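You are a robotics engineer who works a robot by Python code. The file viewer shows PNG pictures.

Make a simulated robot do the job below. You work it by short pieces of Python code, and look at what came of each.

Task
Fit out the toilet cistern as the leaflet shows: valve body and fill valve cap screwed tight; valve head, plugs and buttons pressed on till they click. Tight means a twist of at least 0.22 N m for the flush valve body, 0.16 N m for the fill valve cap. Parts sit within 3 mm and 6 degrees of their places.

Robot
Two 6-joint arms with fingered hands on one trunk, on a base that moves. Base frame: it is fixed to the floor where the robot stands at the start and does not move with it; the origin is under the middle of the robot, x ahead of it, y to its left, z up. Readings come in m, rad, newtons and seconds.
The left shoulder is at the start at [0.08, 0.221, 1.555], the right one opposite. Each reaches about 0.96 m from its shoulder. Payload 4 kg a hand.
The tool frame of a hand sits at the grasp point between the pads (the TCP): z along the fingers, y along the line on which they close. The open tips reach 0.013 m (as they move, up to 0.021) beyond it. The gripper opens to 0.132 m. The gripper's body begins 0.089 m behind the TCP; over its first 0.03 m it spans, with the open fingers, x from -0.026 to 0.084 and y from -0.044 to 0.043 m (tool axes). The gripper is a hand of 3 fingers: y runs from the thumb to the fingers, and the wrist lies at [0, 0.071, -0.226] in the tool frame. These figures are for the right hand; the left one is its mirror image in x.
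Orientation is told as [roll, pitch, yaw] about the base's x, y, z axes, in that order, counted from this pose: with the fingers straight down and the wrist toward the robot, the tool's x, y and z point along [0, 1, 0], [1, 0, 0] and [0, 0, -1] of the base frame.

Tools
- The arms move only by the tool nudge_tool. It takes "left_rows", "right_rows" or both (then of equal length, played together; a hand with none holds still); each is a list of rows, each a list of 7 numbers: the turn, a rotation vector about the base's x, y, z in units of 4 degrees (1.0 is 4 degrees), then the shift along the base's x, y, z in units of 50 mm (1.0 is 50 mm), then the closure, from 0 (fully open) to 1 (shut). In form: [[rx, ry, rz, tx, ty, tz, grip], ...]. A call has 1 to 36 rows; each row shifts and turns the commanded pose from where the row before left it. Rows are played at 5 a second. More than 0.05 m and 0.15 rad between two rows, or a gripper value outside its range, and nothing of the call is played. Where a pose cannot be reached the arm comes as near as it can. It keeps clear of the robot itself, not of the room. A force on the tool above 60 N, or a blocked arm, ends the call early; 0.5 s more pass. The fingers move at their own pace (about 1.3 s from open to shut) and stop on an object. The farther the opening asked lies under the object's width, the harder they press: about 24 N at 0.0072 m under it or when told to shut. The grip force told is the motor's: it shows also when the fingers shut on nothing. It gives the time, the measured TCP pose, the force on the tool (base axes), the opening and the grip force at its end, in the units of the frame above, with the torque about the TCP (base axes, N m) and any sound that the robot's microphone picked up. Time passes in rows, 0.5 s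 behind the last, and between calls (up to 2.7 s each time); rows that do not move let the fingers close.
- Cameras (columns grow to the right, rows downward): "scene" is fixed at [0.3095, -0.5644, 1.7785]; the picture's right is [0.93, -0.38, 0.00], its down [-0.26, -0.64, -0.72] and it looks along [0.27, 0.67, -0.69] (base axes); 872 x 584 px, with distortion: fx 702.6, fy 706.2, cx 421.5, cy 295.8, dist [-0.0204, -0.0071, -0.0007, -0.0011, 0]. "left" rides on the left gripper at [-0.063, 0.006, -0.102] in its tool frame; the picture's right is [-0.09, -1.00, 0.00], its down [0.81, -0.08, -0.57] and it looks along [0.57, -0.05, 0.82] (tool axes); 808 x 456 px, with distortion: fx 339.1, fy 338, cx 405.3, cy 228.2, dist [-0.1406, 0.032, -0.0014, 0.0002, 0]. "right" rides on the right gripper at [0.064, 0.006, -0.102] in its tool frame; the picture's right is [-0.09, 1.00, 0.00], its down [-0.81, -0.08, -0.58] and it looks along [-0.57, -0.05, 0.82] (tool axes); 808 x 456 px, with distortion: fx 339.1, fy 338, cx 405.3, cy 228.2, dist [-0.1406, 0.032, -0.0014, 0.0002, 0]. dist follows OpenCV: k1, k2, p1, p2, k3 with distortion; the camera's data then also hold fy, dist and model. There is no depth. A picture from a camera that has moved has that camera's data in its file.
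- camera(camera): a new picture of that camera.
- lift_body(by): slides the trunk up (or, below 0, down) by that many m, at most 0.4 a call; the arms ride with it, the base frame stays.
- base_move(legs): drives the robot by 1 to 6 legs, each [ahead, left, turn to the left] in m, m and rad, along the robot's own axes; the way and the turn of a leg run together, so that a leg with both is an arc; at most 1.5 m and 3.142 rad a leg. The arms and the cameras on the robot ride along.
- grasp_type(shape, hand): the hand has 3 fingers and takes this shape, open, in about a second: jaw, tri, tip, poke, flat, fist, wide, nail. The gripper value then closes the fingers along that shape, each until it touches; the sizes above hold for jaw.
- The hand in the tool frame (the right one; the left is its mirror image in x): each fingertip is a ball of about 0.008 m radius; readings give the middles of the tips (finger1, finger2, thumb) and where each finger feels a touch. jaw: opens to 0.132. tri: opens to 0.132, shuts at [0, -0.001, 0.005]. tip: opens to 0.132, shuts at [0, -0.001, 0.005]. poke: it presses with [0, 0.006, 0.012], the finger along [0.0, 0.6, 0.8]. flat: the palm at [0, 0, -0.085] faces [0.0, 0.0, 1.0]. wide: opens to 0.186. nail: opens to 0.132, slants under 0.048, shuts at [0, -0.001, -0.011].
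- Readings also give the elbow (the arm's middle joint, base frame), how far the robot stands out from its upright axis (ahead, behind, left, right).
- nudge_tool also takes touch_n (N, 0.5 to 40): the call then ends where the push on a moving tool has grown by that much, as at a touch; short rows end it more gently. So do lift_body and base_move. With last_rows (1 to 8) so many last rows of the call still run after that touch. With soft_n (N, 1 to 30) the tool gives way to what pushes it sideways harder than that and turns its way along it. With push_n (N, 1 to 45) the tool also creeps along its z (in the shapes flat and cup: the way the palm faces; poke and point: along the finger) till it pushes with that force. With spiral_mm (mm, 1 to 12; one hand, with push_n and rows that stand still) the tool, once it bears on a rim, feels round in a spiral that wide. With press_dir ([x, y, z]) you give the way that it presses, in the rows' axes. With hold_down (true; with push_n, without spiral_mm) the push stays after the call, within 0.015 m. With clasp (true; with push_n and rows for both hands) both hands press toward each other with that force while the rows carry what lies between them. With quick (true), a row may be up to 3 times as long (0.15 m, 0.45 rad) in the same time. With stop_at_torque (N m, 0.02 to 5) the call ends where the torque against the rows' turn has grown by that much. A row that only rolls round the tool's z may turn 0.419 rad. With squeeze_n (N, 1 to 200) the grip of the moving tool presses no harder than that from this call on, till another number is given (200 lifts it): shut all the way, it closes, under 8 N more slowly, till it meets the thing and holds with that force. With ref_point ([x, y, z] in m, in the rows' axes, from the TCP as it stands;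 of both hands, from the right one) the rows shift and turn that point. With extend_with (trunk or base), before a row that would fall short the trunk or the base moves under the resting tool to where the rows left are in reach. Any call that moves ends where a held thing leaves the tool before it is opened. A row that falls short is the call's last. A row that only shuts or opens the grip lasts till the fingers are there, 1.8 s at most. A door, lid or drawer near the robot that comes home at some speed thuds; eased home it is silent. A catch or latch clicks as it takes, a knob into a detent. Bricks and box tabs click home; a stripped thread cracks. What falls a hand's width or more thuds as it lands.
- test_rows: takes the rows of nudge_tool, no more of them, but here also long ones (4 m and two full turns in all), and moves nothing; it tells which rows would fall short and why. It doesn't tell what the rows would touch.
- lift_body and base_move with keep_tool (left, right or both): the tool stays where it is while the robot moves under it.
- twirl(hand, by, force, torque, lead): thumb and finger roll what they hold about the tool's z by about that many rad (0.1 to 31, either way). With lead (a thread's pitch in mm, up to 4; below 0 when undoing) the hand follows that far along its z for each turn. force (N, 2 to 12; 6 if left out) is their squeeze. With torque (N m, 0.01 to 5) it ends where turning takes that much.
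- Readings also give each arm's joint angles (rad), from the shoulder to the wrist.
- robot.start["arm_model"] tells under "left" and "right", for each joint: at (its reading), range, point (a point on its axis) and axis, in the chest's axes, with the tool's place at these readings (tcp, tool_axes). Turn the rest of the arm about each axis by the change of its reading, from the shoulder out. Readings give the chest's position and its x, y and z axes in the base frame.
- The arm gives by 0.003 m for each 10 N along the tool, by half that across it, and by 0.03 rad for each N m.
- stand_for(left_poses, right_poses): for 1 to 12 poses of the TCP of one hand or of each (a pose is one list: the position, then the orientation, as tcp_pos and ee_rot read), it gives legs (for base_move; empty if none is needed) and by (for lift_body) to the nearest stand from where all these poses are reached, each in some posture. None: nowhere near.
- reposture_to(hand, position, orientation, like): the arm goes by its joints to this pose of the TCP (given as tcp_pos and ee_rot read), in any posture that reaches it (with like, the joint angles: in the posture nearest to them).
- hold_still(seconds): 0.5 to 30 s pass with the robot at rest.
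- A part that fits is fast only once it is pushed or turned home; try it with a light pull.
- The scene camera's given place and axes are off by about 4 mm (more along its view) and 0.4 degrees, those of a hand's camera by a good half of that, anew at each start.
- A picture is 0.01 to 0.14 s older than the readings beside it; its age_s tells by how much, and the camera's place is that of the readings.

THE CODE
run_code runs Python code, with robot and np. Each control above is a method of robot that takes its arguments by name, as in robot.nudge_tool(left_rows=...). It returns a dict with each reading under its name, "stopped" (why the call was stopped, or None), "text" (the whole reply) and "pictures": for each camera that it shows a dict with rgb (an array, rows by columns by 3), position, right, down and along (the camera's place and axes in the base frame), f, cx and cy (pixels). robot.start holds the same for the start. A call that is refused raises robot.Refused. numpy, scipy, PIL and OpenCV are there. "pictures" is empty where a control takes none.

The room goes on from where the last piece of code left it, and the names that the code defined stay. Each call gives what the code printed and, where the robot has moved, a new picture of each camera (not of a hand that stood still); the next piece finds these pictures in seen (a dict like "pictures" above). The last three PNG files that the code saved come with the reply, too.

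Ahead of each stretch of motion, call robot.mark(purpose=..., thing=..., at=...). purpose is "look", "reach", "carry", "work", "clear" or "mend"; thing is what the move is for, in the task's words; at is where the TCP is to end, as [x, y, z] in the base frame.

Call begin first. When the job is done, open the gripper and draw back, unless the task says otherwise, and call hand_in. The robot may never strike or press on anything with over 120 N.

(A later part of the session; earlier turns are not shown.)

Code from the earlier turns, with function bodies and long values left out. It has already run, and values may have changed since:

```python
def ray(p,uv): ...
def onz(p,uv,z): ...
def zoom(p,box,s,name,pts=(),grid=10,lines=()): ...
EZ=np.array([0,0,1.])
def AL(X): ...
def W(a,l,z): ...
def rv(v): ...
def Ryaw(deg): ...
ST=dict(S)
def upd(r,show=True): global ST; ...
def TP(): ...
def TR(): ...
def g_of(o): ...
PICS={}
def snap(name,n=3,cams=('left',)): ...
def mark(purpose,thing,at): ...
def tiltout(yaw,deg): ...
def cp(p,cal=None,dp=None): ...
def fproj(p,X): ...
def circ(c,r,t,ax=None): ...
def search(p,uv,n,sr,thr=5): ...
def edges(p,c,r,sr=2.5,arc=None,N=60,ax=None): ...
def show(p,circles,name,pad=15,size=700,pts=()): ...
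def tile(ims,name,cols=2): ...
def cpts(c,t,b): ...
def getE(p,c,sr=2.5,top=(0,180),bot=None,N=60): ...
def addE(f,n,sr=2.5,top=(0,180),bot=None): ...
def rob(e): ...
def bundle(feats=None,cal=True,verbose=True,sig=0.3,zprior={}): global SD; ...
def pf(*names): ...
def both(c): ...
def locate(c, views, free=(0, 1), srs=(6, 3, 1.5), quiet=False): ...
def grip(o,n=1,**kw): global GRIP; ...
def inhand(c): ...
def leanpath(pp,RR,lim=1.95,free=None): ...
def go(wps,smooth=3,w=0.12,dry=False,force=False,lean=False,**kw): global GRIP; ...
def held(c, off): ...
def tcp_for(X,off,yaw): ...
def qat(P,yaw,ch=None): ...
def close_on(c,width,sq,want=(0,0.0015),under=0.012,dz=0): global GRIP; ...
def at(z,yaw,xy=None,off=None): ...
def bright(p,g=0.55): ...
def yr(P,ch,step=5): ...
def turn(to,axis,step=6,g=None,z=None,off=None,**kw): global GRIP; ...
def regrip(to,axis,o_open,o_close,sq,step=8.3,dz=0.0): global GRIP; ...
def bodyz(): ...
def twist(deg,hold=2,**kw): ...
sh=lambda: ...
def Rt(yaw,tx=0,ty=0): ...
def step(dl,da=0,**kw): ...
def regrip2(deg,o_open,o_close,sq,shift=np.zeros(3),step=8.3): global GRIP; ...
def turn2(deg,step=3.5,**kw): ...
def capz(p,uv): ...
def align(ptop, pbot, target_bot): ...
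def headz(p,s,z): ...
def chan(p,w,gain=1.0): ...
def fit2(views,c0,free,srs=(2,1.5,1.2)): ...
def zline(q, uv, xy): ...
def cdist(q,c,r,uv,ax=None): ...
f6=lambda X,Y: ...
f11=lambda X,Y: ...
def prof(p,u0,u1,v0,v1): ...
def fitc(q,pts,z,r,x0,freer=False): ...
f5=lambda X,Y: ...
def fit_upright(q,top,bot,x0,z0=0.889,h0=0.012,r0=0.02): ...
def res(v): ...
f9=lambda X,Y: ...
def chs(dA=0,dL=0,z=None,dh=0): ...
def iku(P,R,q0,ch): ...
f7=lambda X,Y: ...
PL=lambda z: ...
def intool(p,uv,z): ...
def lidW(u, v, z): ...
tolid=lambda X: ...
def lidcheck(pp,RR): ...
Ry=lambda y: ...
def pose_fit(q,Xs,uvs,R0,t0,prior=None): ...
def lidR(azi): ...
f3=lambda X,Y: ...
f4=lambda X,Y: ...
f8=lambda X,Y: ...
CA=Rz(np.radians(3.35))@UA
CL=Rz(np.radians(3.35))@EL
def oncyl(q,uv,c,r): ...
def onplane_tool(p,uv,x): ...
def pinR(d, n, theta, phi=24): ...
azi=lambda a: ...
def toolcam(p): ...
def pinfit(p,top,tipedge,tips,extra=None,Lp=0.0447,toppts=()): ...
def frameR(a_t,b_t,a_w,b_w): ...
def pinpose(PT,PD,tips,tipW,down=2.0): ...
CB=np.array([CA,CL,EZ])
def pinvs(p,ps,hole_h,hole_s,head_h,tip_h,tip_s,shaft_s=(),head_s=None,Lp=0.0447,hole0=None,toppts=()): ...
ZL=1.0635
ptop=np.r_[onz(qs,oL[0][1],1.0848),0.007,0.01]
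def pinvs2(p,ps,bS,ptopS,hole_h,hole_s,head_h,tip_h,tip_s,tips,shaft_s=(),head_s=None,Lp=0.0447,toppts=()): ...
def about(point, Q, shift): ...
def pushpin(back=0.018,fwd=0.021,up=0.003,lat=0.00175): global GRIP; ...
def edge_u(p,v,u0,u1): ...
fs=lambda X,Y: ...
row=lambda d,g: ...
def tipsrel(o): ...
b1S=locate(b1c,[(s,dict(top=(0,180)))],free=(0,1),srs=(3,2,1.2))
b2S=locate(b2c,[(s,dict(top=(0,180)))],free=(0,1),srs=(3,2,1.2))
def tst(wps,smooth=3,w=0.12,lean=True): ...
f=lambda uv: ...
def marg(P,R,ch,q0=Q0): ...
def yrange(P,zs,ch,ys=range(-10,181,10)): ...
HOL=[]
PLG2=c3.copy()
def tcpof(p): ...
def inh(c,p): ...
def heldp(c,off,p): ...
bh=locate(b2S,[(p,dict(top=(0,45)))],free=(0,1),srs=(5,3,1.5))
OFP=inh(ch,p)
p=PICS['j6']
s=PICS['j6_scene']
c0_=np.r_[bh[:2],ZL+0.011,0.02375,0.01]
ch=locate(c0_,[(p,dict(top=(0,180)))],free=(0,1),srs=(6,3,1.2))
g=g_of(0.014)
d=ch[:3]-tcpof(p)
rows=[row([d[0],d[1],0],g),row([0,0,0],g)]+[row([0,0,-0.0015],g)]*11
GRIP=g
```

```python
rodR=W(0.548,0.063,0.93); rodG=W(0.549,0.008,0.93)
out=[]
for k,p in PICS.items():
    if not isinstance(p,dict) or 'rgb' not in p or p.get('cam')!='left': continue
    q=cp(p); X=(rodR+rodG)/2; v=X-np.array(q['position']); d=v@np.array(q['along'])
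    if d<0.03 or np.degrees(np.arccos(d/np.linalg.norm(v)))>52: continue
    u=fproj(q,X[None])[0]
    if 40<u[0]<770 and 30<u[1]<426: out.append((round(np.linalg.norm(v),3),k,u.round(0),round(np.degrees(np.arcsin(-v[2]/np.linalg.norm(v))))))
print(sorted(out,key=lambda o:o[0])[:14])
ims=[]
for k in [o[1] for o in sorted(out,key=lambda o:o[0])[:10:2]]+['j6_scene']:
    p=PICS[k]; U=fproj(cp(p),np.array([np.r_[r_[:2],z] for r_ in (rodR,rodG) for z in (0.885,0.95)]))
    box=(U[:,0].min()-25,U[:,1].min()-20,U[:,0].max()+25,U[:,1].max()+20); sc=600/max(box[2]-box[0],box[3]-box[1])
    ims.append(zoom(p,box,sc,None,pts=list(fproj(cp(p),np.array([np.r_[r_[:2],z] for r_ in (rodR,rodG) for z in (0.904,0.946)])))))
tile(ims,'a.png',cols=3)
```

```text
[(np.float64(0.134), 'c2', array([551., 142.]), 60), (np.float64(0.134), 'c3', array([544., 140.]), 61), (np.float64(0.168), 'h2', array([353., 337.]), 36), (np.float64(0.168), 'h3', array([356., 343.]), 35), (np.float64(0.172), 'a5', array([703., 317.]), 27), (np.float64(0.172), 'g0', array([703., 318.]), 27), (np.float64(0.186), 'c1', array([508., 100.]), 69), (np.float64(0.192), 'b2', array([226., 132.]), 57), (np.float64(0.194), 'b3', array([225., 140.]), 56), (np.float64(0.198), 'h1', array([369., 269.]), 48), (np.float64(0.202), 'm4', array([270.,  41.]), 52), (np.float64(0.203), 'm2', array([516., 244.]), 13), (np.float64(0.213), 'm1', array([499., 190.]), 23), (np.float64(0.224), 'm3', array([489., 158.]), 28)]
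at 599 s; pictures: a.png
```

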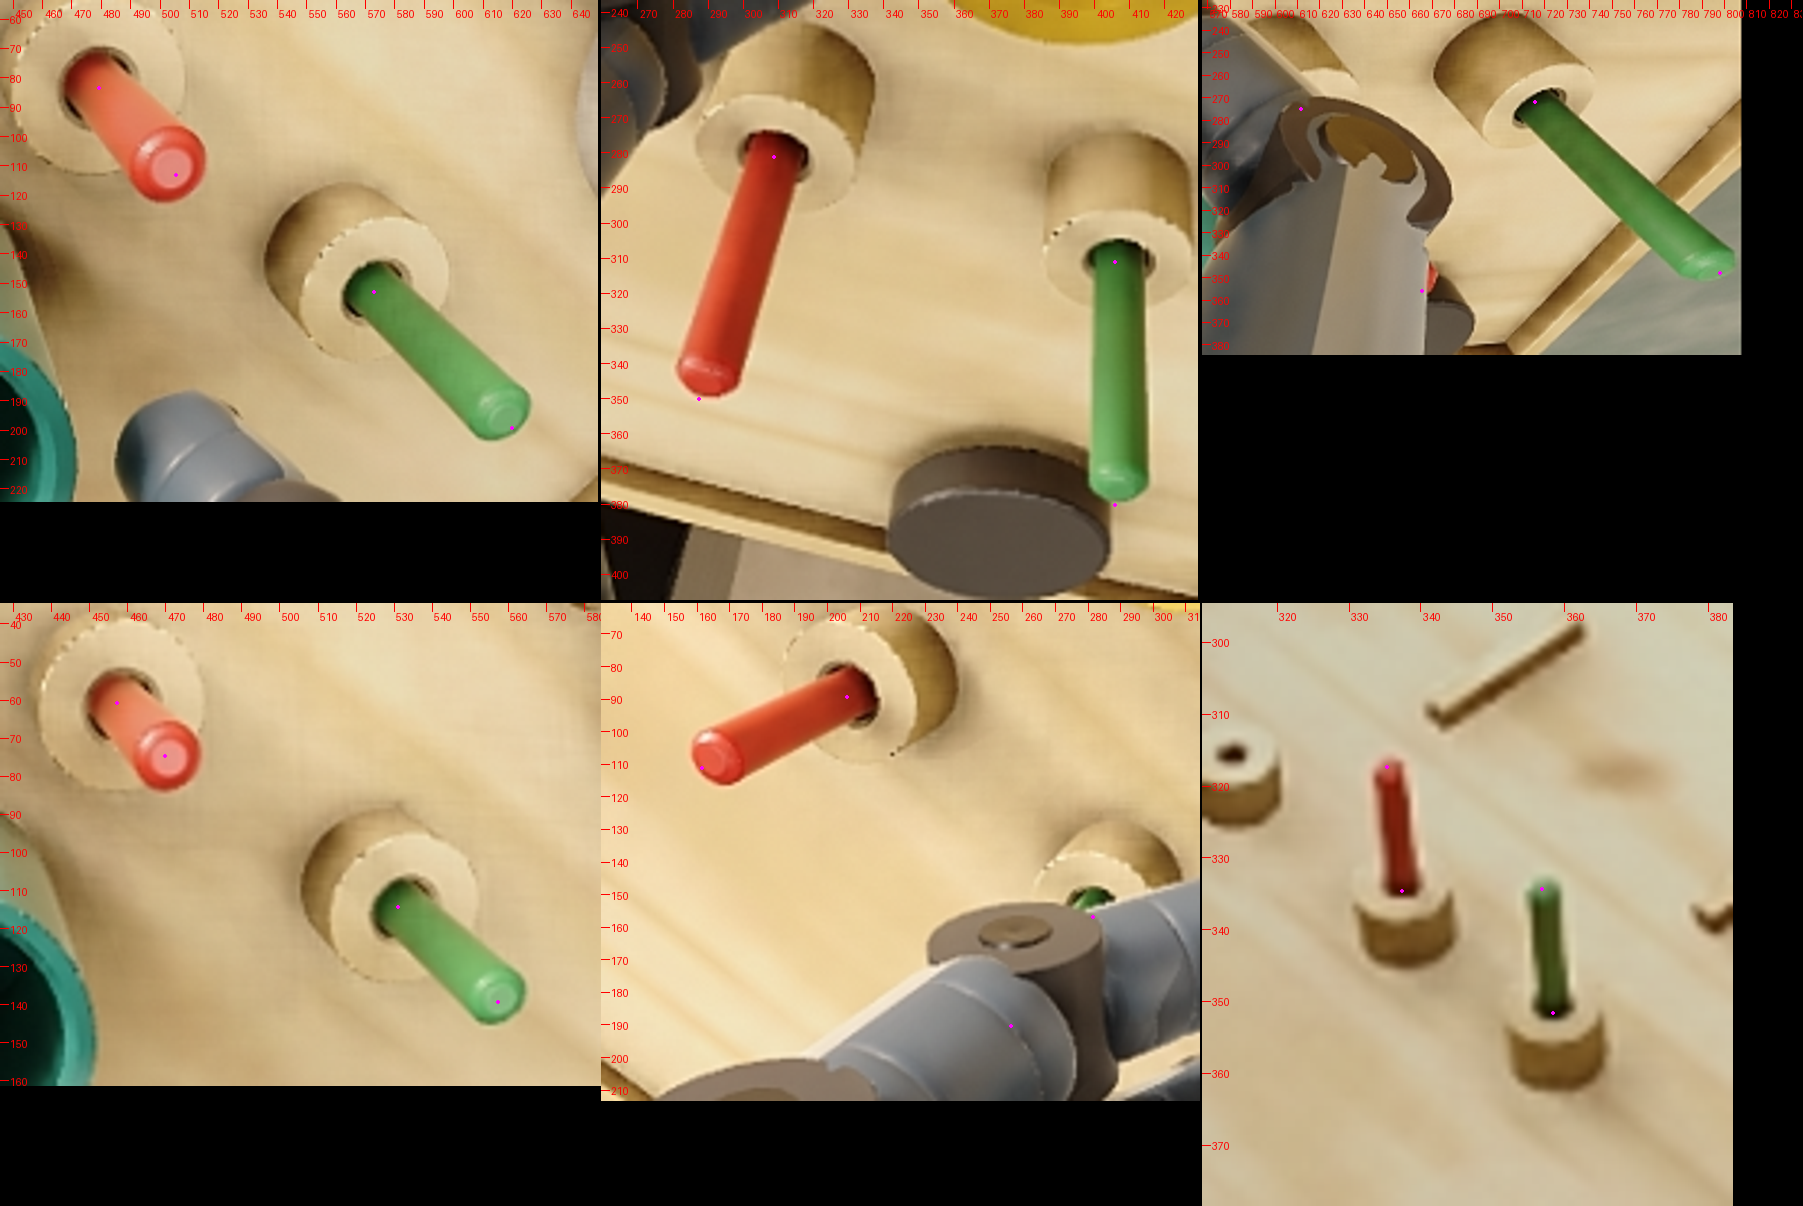

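```python
for k,items_ in (('h2',(((309.5,280.5),(291,344.7)),((406.7,310.5),(406.6,375)))),('c2',(((477.5,82),(502,110.8)),((571.5,151.5),(615.3,195.2))))):
    q=cp(PICS[k])
    for b,t in items_:
        X=onz(q,np.array(b,float),0.904); print(k,AL(X),'top',round(zline(q,np.array(t,float),X),4))
for k in ('h2','c2','h1','b2'):
    for r_ in (rodR,rodG):
        try: c=locate(np.r_[r_[:2],0.904,0.0108,0.015],[(PICS[k],dict(top=(0,110),bot=(0,60)))],free=(0,1,3,4),srs=(3,1.5))
        except Exception as e: print(e)
ZR=0.944
PPf=np.array([-0.006,-0.0006,0.0040])   # pinch point thumb / finger 1
YP=72
RG_=np.r_[W(0.5485,0.008,ZR),0.0023,0.055]; RR_=np.r_[W(0.548,0.063,ZR),0.0023,0.055]
hov=tcp_for(np.r_[RG_[:2],ZR+0.022],PPf,YP)
P=TP()
wps=[(P+[0,0,0.018],None,None,0.015),(W(0.575,-0.10,1.11),60,None,0.04),(W(0.552,-0.01,1.04),YP,g_of(0.022),0.035),(hov,YP,g_of(0.022),0.025)]
t=tst(wps)
```

```text
h2 [0.5487 0.0628 0.904 ] top 0.9434
h2 [0.5497 0.0078 0.904 ] top 0.9435
c2 [0.5481 0.0639 0.904 ] top 0.9451
c2 [0.5491 0.0091 0.904 ] top 0.9441
loc [0.5484 0.063  0.904 ] d 23.7 h 14.9 n 51 med 0.23
loc [0.5497 0.0077 0.904 ] d 23.1 h 14.7 n 56 med 0.32
loc [0.5477 0.0627 0.904 ] d 23.6 h 12.5 n 44 med 0.35
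loc [0.5492 0.008  0.904 ] d 23.7 h 11.2 n 55 med 0.37
loc [0.5483 0.0619 0.904 ] d 21.5 h 17.3 n 50 med 0.27
loc [0.549  0.0077 0.904 ] d 22.8 h 17.7 n 53 med 0.24
loc [0.5476 0.063  0.904 ] d 24.1 h 12.9 n 52 med 0.31
loc [0.5495 0.008  0.904 ] d 23.0 h 12.2 n 48 med 0.33
lean [0, 0, 1, 3, 6, 8, 8, 6, 3, 1, 0, 0, 0, 0]
rows 13 bad [] qmin [ 0.13 -0.11  0.    1.55  0.71 -1.94  1.54] qmax [ 0.64  0.4   0.    2.03  0.78 -1.8   1.79] elbow zmin 1.179
every row is in reach
left fingertips at the last pose, as now bent (base frame): [[0.511, 0.227, 0.965], [0.487, 0.225, 0.965], [0.501, 0.195, 0.966]]
at 599 s; pictures: scene
```

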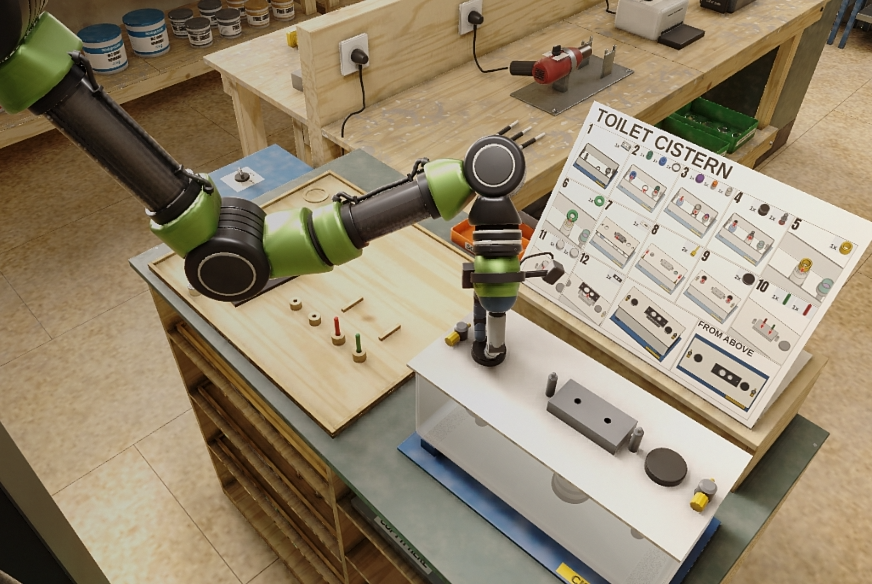

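```python
RG_[:2]=W(0.5494,0.008,0)[:2]; RR_[:2]=W(0.5482,0.063,0)[:2]
hov=tcp_for(np.r_[RG_[:2],ZR+0.02],PPf,YP)
wps=[(P+[0,0,0.024],None,None,0.015),(W(0.575,-0.10,1.113),60,None,0.04),(W(0.552,-0.01,1.04),YP,g_of(0.022),0.035),(hov,YP,g_of(0.022),0.025)]
mark('reach','green rod',hov)
go(wps,lean=True)
snap('k1',3,cams=('left','scene'))
p=PICS['k1']; q=cp(p)
U=fproj(q,np.array([np.r_[RG_[:2],z] for z in (0.904,ZR)])); print(U)
balls=[tcpof(p)+TR()@np.array(t) for t in ST['left_fingertips']]; print(ST['left_fingertips'])
zoom(p,(330,90,480,240),6,'a.png',pts=list(U)+list(fproj(q,np.array(balls))))
```

```text
lean [0, 0, 0, 2, 5, 8, 8, 8, 4, 2, 0, 0, 0, 0, 0]
rows 14 bad [] qmin [ 0.13 -0.11  0.    1.55  0.71 -1.95  1.54] qmax [ 0.64  0.4   0.    2.04  0.78 -1.8   1.79] elbow zmin 1.179
t 602.1 stop None | AL [0.5437 0.0112 0.9684] rp -0.2 0.0 yaw 71.8 F [0.2, -0.8, -0.3] M [-0.03, -0.01, -0.01] open 0.0217 gf 0.1 q [ 0.64 -0.12  0.    1.84  0.71 -1.8   1.53] chz 1.5563
   > left joints allow a turn about the tool's z of: [0.349, -1.396]
[[406.1956 130.9831]
 [406.4547 163.7311]]
[[-0.0131, 0.0184, 0.0048], [0.0111, 0.0195, 0.0043], [0.0, -0.0211, 0.0028]]
at 602 s; pictures: scene, left, a.png
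```

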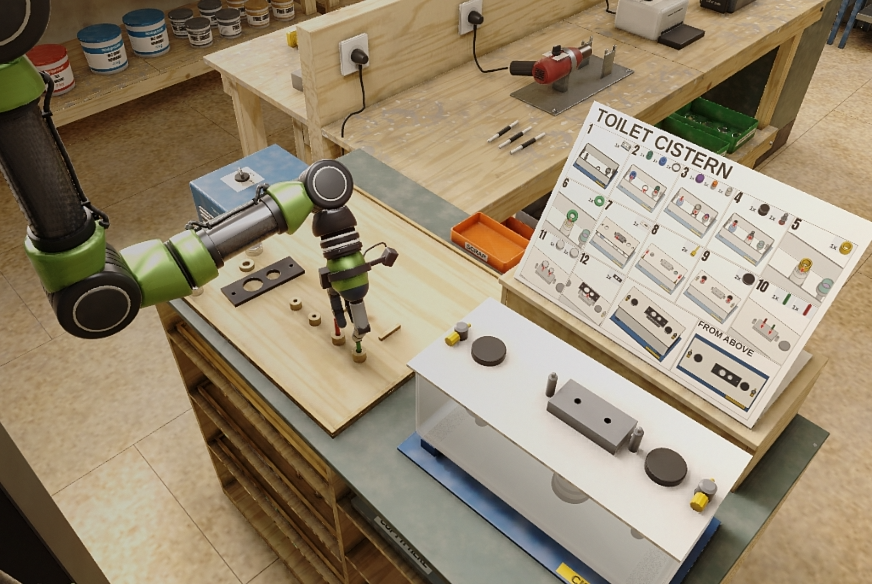

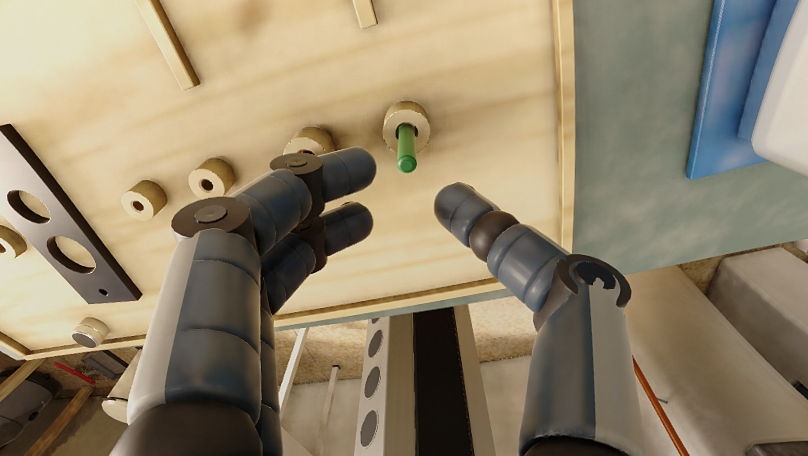

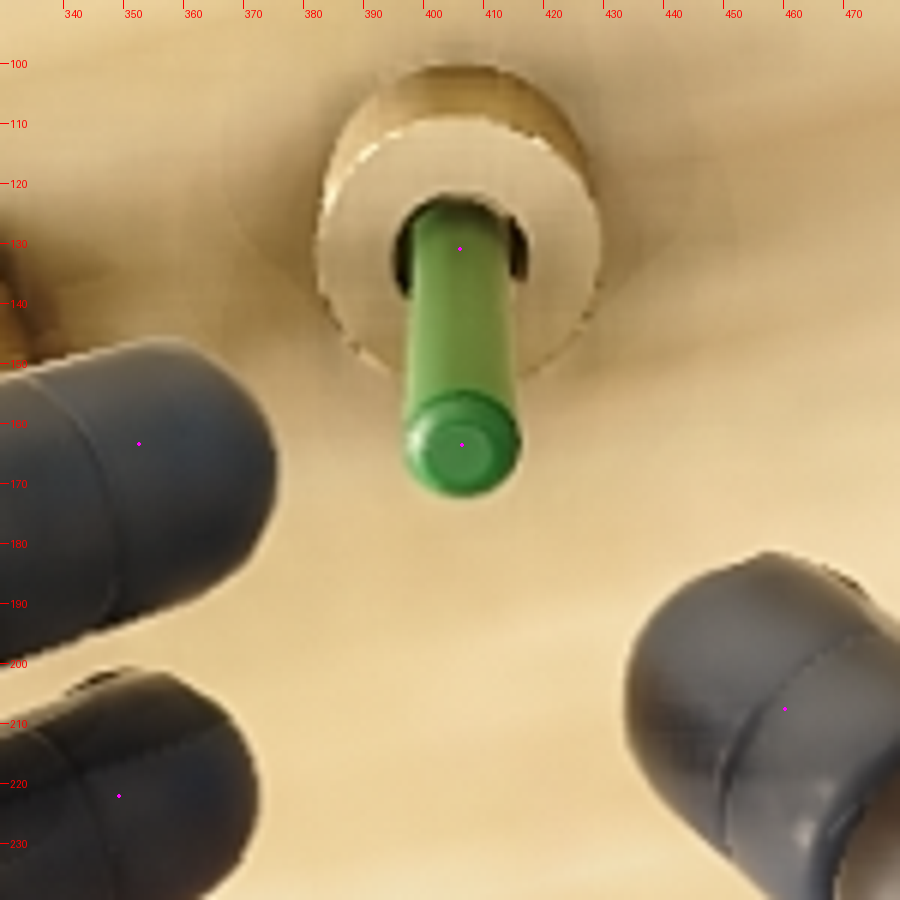

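```python
X=onz(q,np.array([406.6,164.8]),ZR); print(AL(X),inh(X,p))
RG_[:2]=X[:2]
d=X-0.0058*EZ-(tcpof(p)+TR()@PPf); print(d)
mark('reach','green rod',TP()+d)
g=g_of(0.016)
upd(robot.nudge_tool(left_rows=[row([d[0],d[1],d[2]*0.3],g),row([0,0,d[2]*0.4],g),row([0,0,d[2]*0.3],g)])); GRIP=g
snap('k2',3)
p=PICS['k2']; q=cp(p)
U=fproj(q,np.array([np.r_[RG_[:2],z] for z in (0.904,ZR,ZR-0.0058)])); print(U)
balls=[tcpof(p)+TR()@np.array(t) for t in ST['left_fingertips']]; print(ST['left_fingertips'],inh(X,p))
zoom(p,(330,100,480,250),6,'a.png',pts=list(U)+list(fproj(q,np.array(balls))))
```

```text
[0.5489 0.008  0.944 ] [-0.0057 -0.0009  0.0236]
[-0.0003 -0.0004 -0.0254]
t 603.3 stop None | AL [0.5437 0.0121 0.9421] rp -0.1 -0.1 yaw 71.8 F [0.1, -0.1, 0.5] M [0.03, -0.02, 0.01] open 0.0147 gf 0.1 q [ 0.64 -0.12  0.    1.77  0.7  -1.74  1.48] chz 1.5563
   > left joints allow a turn about the tool's z of: [0.349, -1.396]
[[407.6489 150.0156]
 [408.2018 194.5418]
 [408.1032 186.5263]]
[[-0.0116, 0.0131, 0.0037], [0.0116, 0.0128, 0.0044], [-0.0004, -0.0136, 0.0018]] [-0.0062 -0.0014 -0.0014]
at 603 s; pictures: scene, left, a.png
```

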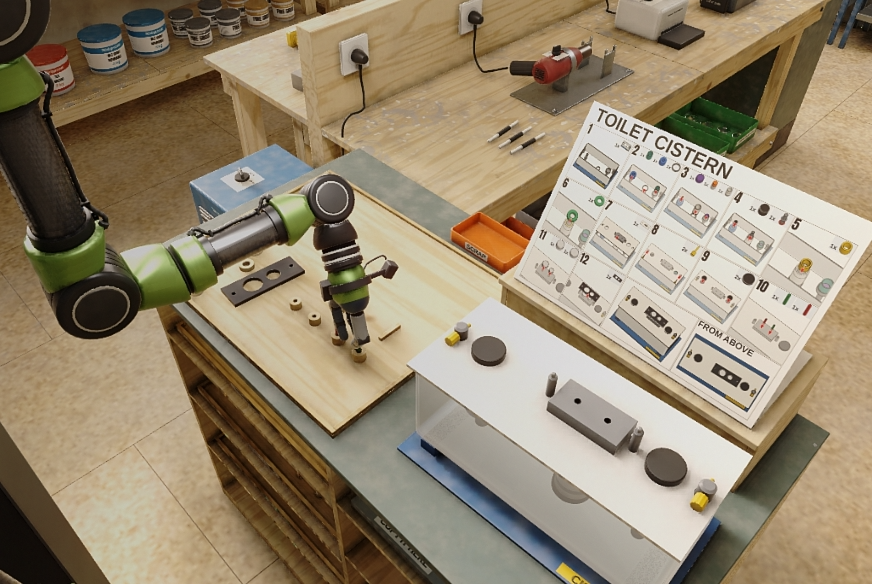

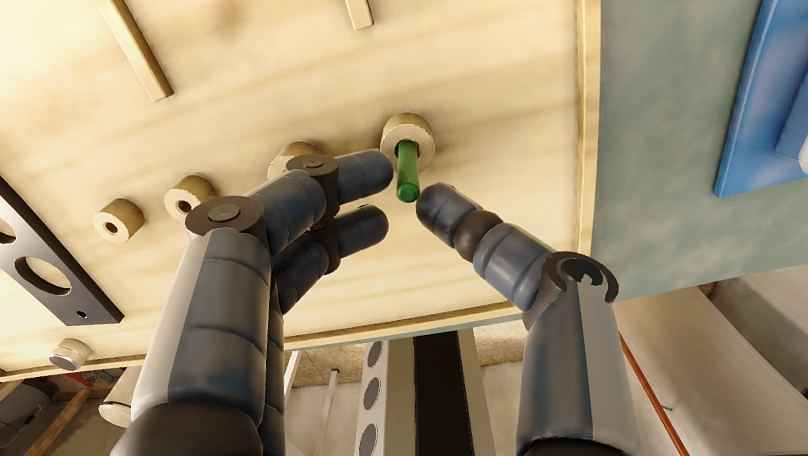

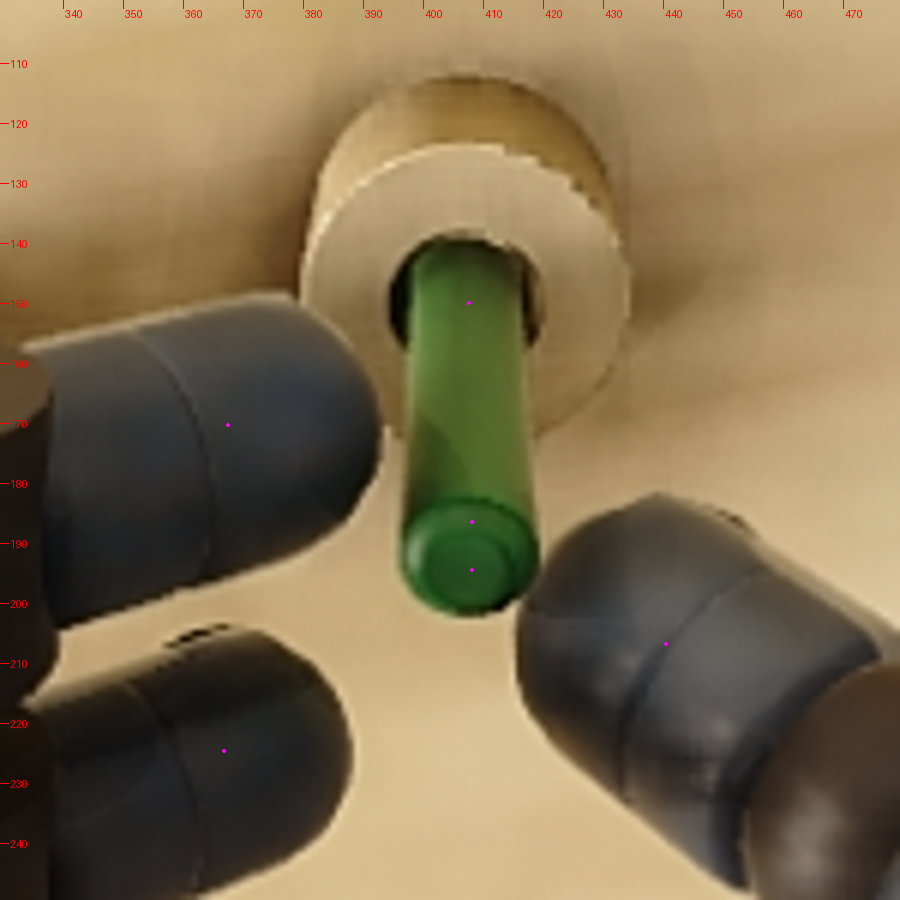

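```python
d=TR()@np.array([-0.0003,-0.001,0.0012])
GRIP=1.0
r=upd(robot.nudge_tool(left_rows=[row(d,g),row([0,0,0],1.0)],squeeze_n=6)); print(ST['left_fingertips'])
snap('k3',3)
p=PICS['k3']; q=cp(p)
zoom(p,(330,100,480,250),6,'a.png')
```

```text
t 604.8 stop None | AL [0.5434 0.0123 0.9412] rp -0.2 -0.1 yaw 71.8 F [-0.3, -0.8, -0.2] M [0.03, -0.01, 0.0] open 0.0011 gf 5.9 q [ 0.64 -0.12  0.    1.76  0.7  -1.74  1.48] chz 1.5563
   > left_touch: [[-0.0078, 0.0038, 0.0054], -, [-0.0045, -0.0023, 0.0038]]
   > left joints allow a turn about the tool's z of: [0.349, -1.396]
[[-0.0131, 0.0089, 0.0049], [0.0124, 0.0046, 0.0046], [0.0, -0.008, 0.0024]]
at 605 s; pictures: scene, left, a.png
```

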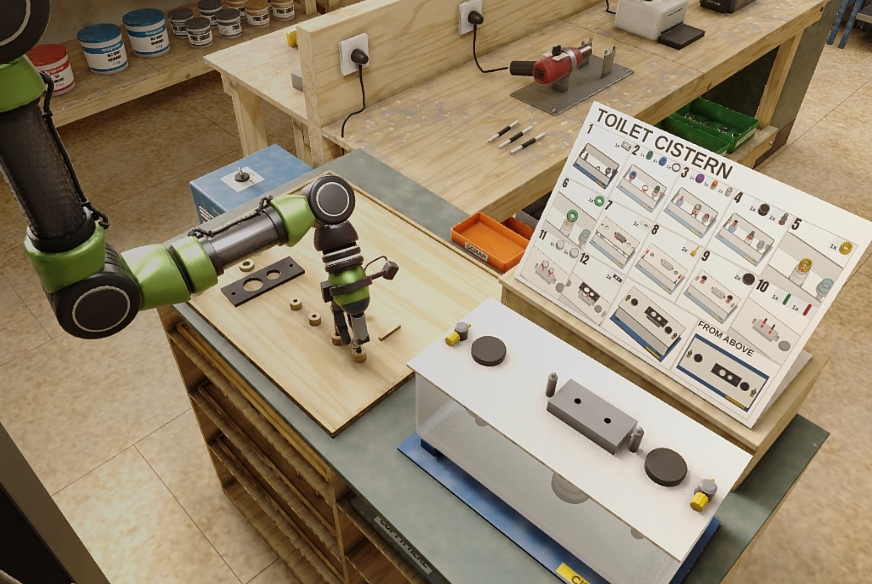

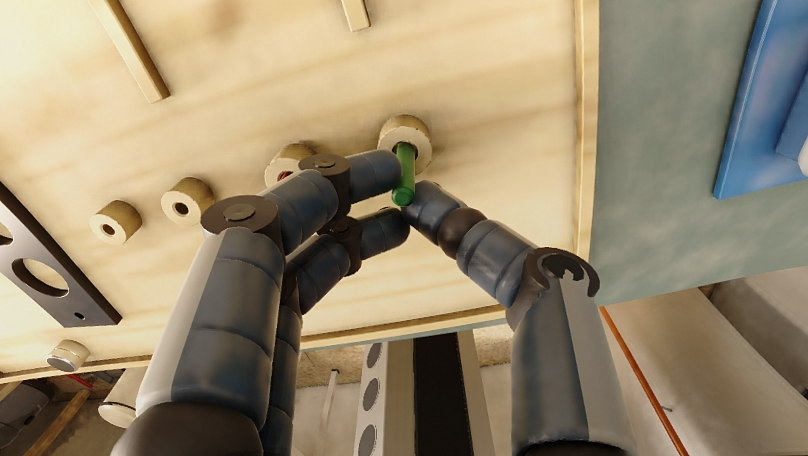

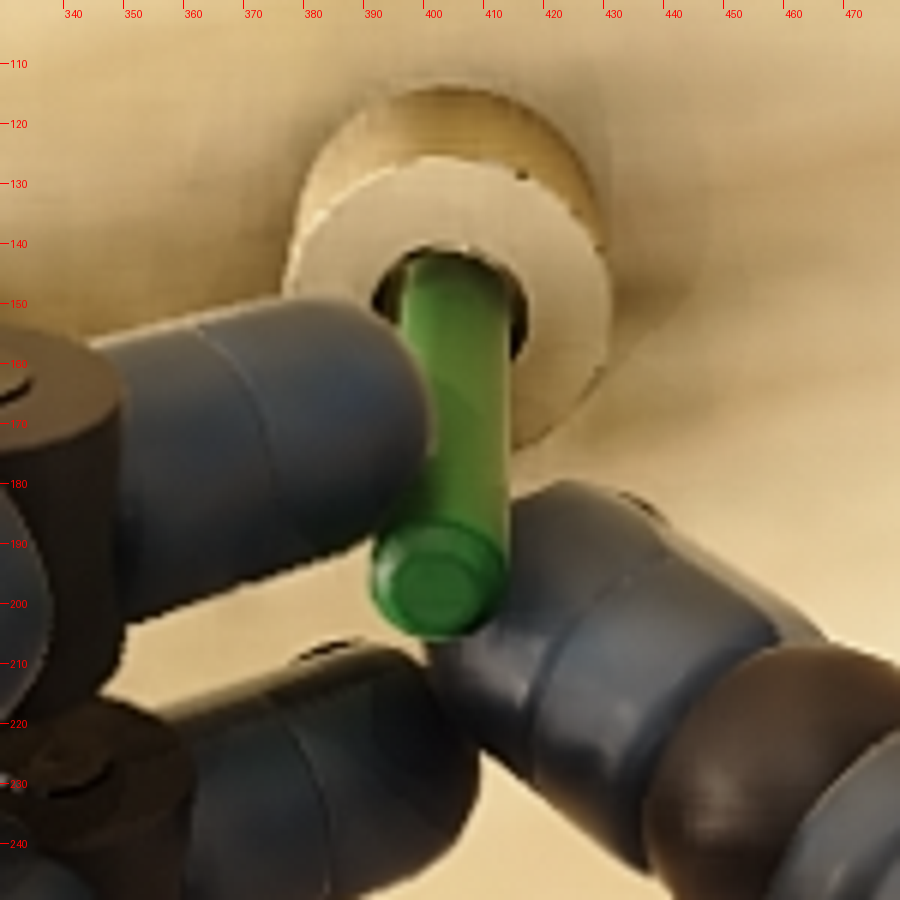

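```python
mark('carry','green rod',W(0.5996,-0.4209,1.147))
r=upd(robot.nudge_tool(left_rows=[row([0,0,0.006],1.0),row([0,0,0.009],1.0),row([0,0,0.012],1.0),row([0,0,0.012],1.0)])); print(ST['left_fingertips'])
snap('k4',3,cams=('left','scene'))
p=PICS['k4']; s=PICS['k4_scene']
tile([zoom(p,(365,115,445,215),8,None),zoom(s,(340,300,380,365),12,None)],'a.png')
```

```text
t 606.1 stop None | AL [0.5415 0.0119 0.9817] rp -0.2 -0.1 yaw 71.8 F [0.9, 0.7, -0.5] M [0.01, 0.02, 0.01] open 0.001 gf 6.2 q [ 0.64 -0.12  0.    1.88  0.71 -1.82  1.56] chz 1.5563
   > left_touch: [[-0.0087, 0.0041, 0.0054], -, [-0.0038, -0.0018, 0.0044]]
   > left joints allow a turn about the tool's z of: [0.175, -1.396]
[[-0.0131, 0.0089, 0.0049], [0.0124, 0.0046, 0.0046], [0.0, -0.008, 0.0024]]
at 606 s; pictures: scene, left, a.png
```

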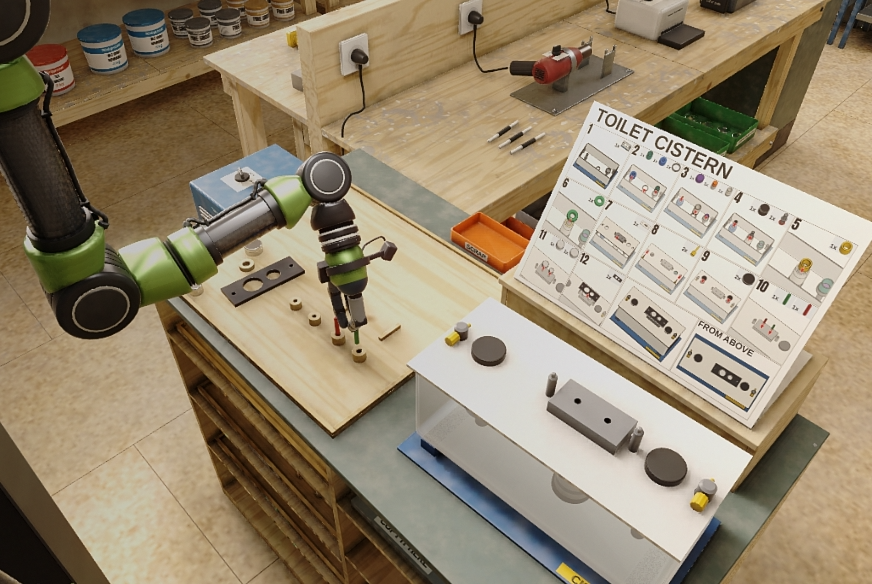

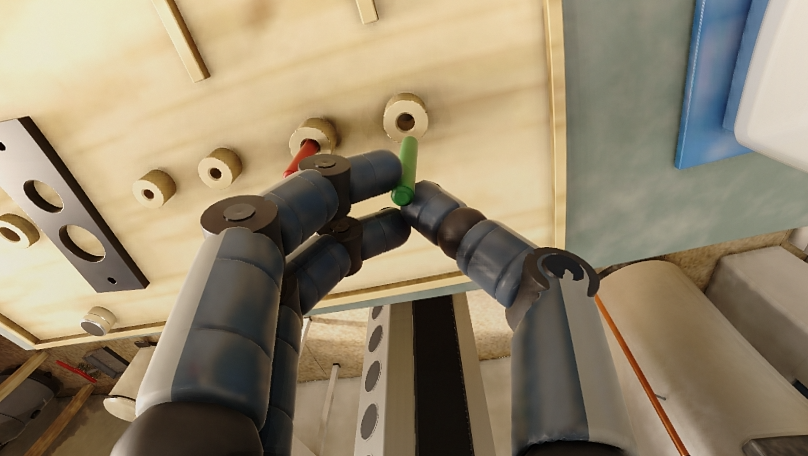

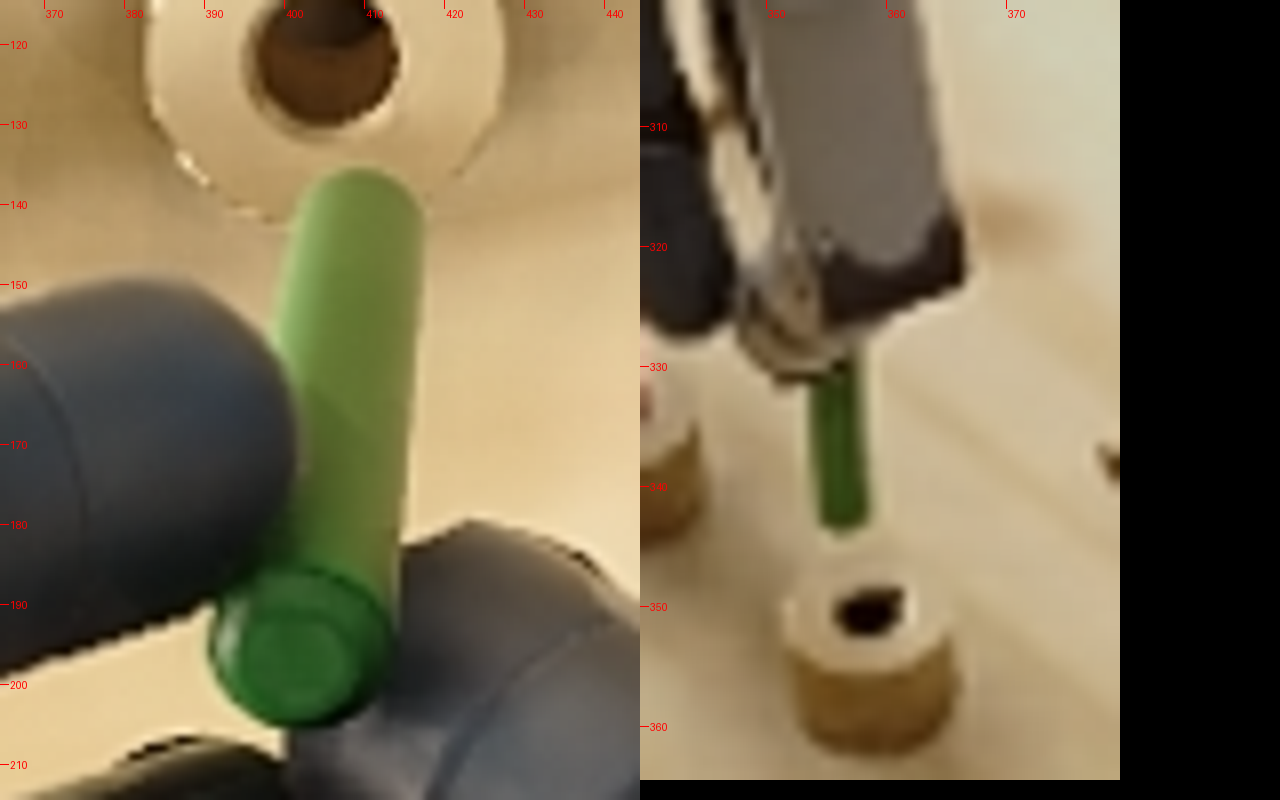

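```python
RL=0.055; RRAD=0.0038
def rodpose(p,utop,utip,zt=-0.0027):
    q=cp(p); o=p['R'].T@(np.array(q['position'])-tcpof(p))
    d1=p['R'].T@ray(q,np.array(utop,float)); T=o+d1*(zt-o[2])/d1[2]
    d2=p['R'].T@ray(q,np.array(utip,float)); f=o-T; b=f@d2; t=-b+np.sqrt(b*b-(f@f-(RL-0.0015)**2)); E=o+t*d2
    a=(E-T)/np.linalg.norm(E-T); print('top',(T*1e3).round(1),'shoulder',(E*1e3).round(1),'slant x,y deg',np.degrees(a[:2]).round(1)); return T,a
def rodring(p,T,a,s,r,q=None,P=None):
    q=q or cp(p); P=tcpof(p) if P is None else P
    e1=np.cross(a,[0,1,0]); e1/=np.linalg.norm(e1); e2=np.cross(a,e1); t=np.linspace(0,2*np.pi,24,endpoint=False)
    return fproj(q,P+(T+s*a+r*(np.outer(np.cos(t),e1)+np.outer(np.sin(t),e2)))@p['R'].T)
T,a=rodpose(p,(401.7,196.8),(409.3,143.3))
pts=lambda q=None:list(np.vstack([rodring(p,T,a,s_,r_,q) for s_,r_ in ((0,0.0023),(0.0015,RRAD),(RL-0.0015,RRAD))]))
tile([zoom(p,(365,115,445,215),8,None,pts=pts()),zoom(s,(340,300,380,365),12,None,pts=pts(cp(s)))],'a.png')
```

```text
top [-5.8  1.  -2.7] shoulder [-4.6 -2.2 50.7] slant x,y deg [ 1.3 -3.4]
at 606 s; pictures: a.png
```

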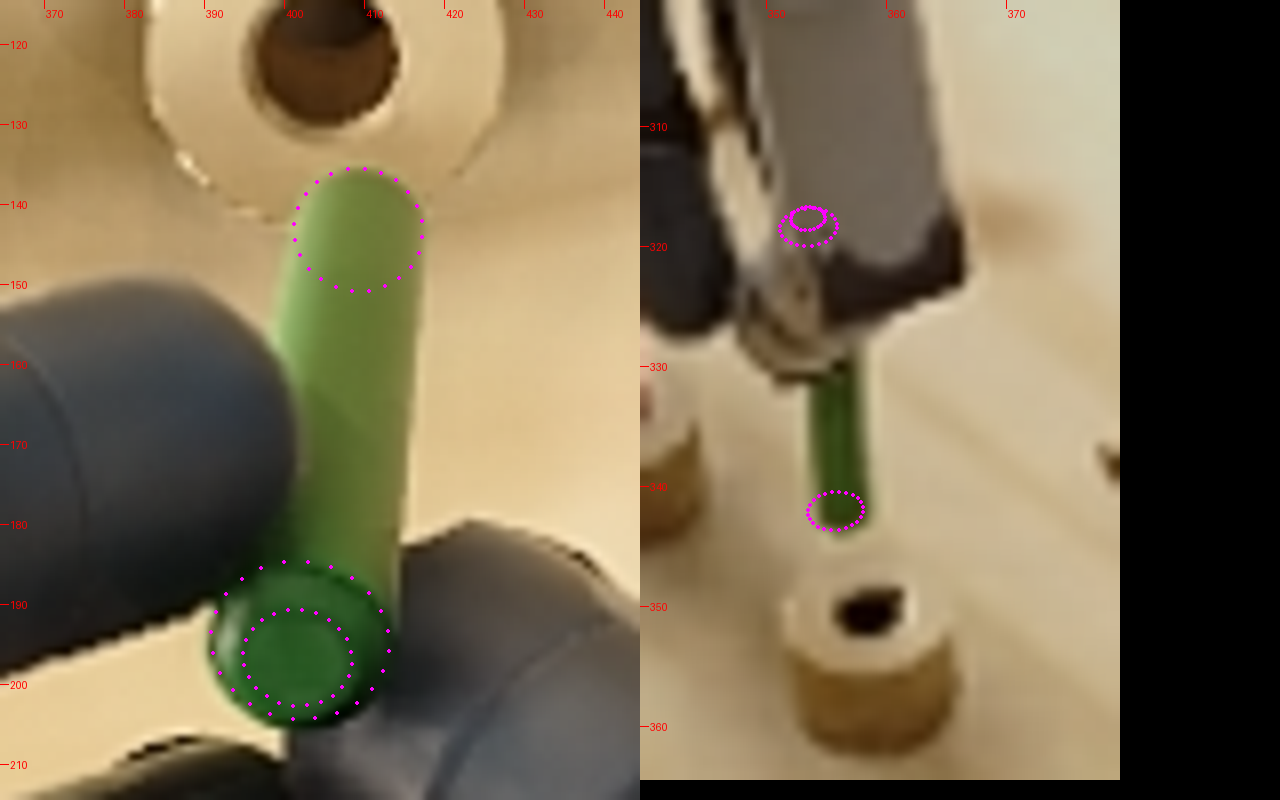

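```python
def plumb(R,a):
    w=R@a; ax=np.cross(w,-EZ); return rv(ax/np.linalg.norm(ax)*np.arcsin(np.linalg.norm(ax)))@R
YQ=50; RQ=plumb(Ryaw(YQ),a); TIP=T+RL*a
hov=np.r_[HOL[1][:2],1.091]-RQ@TIP; print(AL(hov))
wps=[(W(0.55,-0.03,1.12),68,None,0.035),(W(0.553,-0.14,1.158),60,None,0.04),(W(0.555,-0.36,1.155),RQ,None,0.04),(hov+[0,0,0.005]-0.02*CA,RQ,None,0.025),(hov,RQ,None,0.015)]
t=tst(wps)
if 'every row' in t:
    mark('carry','green rod',hov); go(wps,lean=True)
    snap('k5',3,cams=('left','scene'))
    p=PICS['k5']; s=PICS['k5_scene']
    hp=lambda q:list(fproj(q,circ(HOL[1][:3],HOL[1][3],np.linspace(0,6.28,20))))
    u=fproj(cp(s),HOL[1][None,:3])[0]
    tile([zoom(p,(365,115,445,215),8,None,pts=pts()+hp(cp(p))),zoom(s,(u[0]-20,u[1]-40,u[0]+25,u[1]+15),14,None,pts=pts(cp(s))+hp(cp(s)))],'a.png')
```

```text
[ 0.5947 -0.4178  1.1431]
lean [0, 0, 1, 3, 6, 10, 12, 12, 12, 9, 6, 3, 1, 0, 0, 0, 0, 0, 0, 0]
rows 19 bad [] qmin [-0.13 -0.11  0.    1.01  0.62 -1.94  1.56] qmax [ 0.64  0.81  0.    2.22  0.81 -1.64  2.02] elbow zmin 1.180
every row is in reach
left fingertips at the last pose, as now bent (base frame): [[0.723, -0.165, 1.138], [0.699, -0.162, 1.138], [0.706, -0.178, 1.138]]
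lean [0, 0, 1, 3, 6, 10, 12, 12, 12, 9, 6, 3, 1, 0, 0, 0, 0, 0, 0, 0]
rows 19 bad [] qmin [-0.13 -0.11  0.    1.01  0.62 -1.94  1.56] qmax [ 0.64  0.81  0.    2.22  0.81 -1.64  2.02] elbow zmin 1.180
t 610.5 stop None | AL [ 0.5971 -0.42    1.1418] rp -1.1 -3.4 yaw 50.3 F [0.9, 0.3, -0.2] M [-0.02, 0.03, -0.02] open 0.0 gf 2.8 q [-0.11  0.8   0.    1.02  0.62 -1.64  1.87] chz 1.5571
   > left_touch: [[-0.0088, 0.0036, 0.0048], -, [-0.0041, -0.0026, 0.0036]]
   > left joints allow a turn about the tool's z of: [0.698, -1.047]
at 611 s; pictures: scene, left, a.png
```

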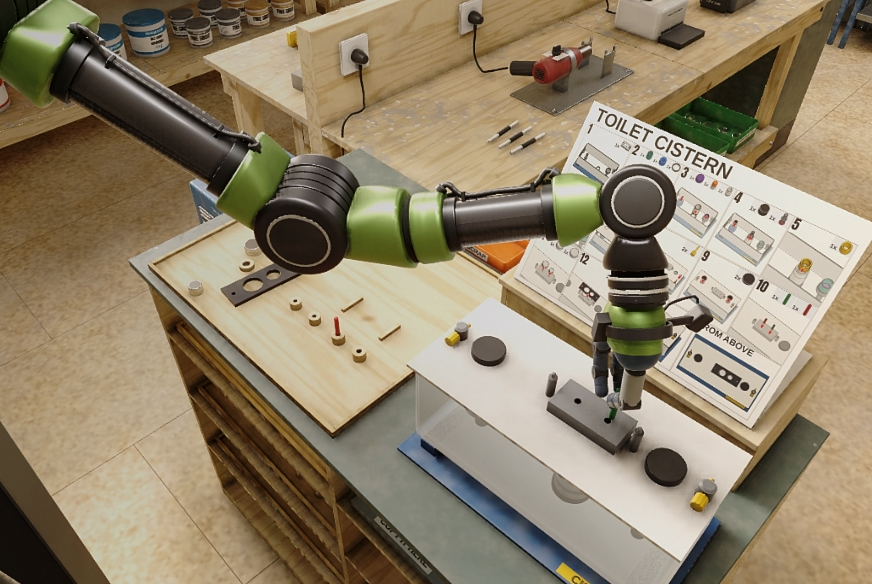

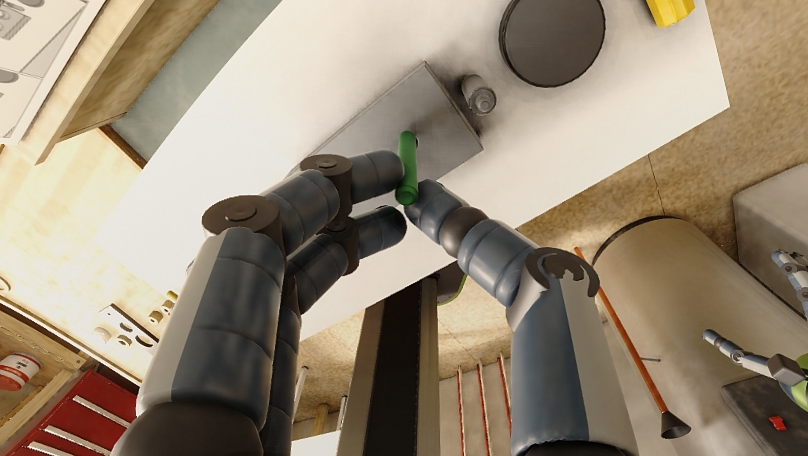

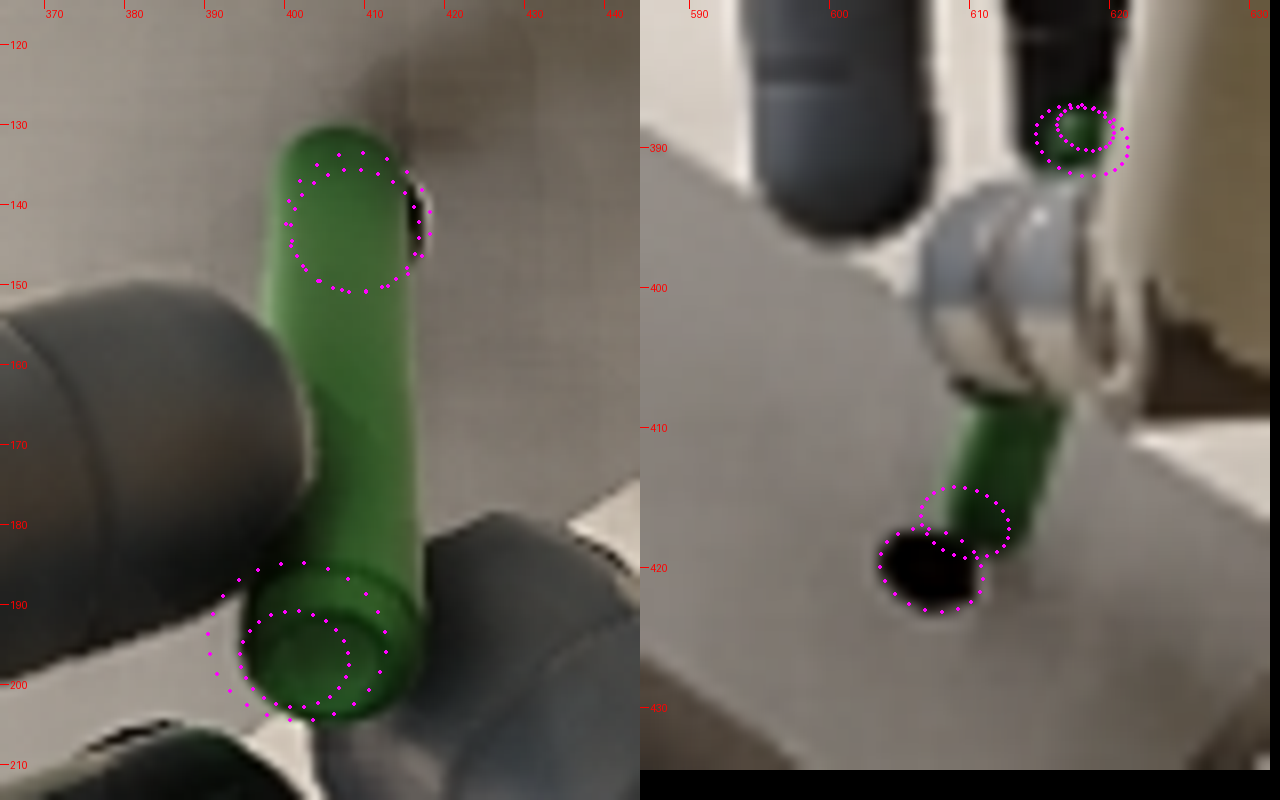

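```python
print(ST['left_fingertips'])
T,a=rodpose(p,(405.8,196.5),(406.8,137.8))
tipW=tcpof(p)+p['R']@(T+RL*a); print('world slant',np.degrees(CB@(p['R']@a)).round(1),'tip-hole',(CB@(tipW-HOL[1][:3])*1e3).round(1))
# the scene camera: foot of the rod and the hole
qS=cp(s); print(fproj(qS,np.array([tipW+0.0015*EZ,HOL[1][:3]])))
Xs=onz(qS,np.array([611.2,417.0]),tipW[2]+0.0015); Hs=onz(qS,np.array([607.1,420.3]),HOL[1][2]); print('scene tip-hole',(CB@(Xs-Hs)*1e3).round(1))
# check of the hand camera's frame on the right plug and the block's corners
pr=locate(np.r_[b1S[:2],ZL+0.0107,0.02375,0.01],[(p,dict(top=(0,180)))],free=(0,1),srs=(5,3,1.2)); print((CB@(pr[:3]-b1S[:3])*1e3).round(1))
p10=PICS['g10']
zoom(p10,(530,15,580,60),10,'b.png'); zoom(p,(410,50,510,165),8,'c.png',pts=hp(cp(p)))
tile([zoom(p,(365,115,445,215),8,None,pts=pts()+hp(cp(p))),zoom(s,(u[0]-20,u[1]-40,u[0]+25,u[1]+15),14,None,pts=pts(cp(s))+hp(cp(s)))],'a.png')
```

```text
[[-0.0131, 0.0089, 0.0049], [0.0114, 0.0061, 0.0036], [-0.0001, -0.0094, 0.0034]]
top [-6.1 -0.5 -2.7] shoulder [-7.3 -1.  50.8] slant x,y deg [-1.3 -0.5]
world slant [  3.8   0.5 -57.2] tip-hole [ 4.2 -2.1  5.1]
[[611.6473 415.8003]
 [607.3297 420.2115]]
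scene tip-hole [ 2.6 -2.8  6.6]
loc [ 0.6045 -0.5026  1.0742] d 47.5 h 10.0 n 42 med 0.15
[-0.3  0.7 10.7]
at 611 s; pictures: b.png, c.png, a.png
```

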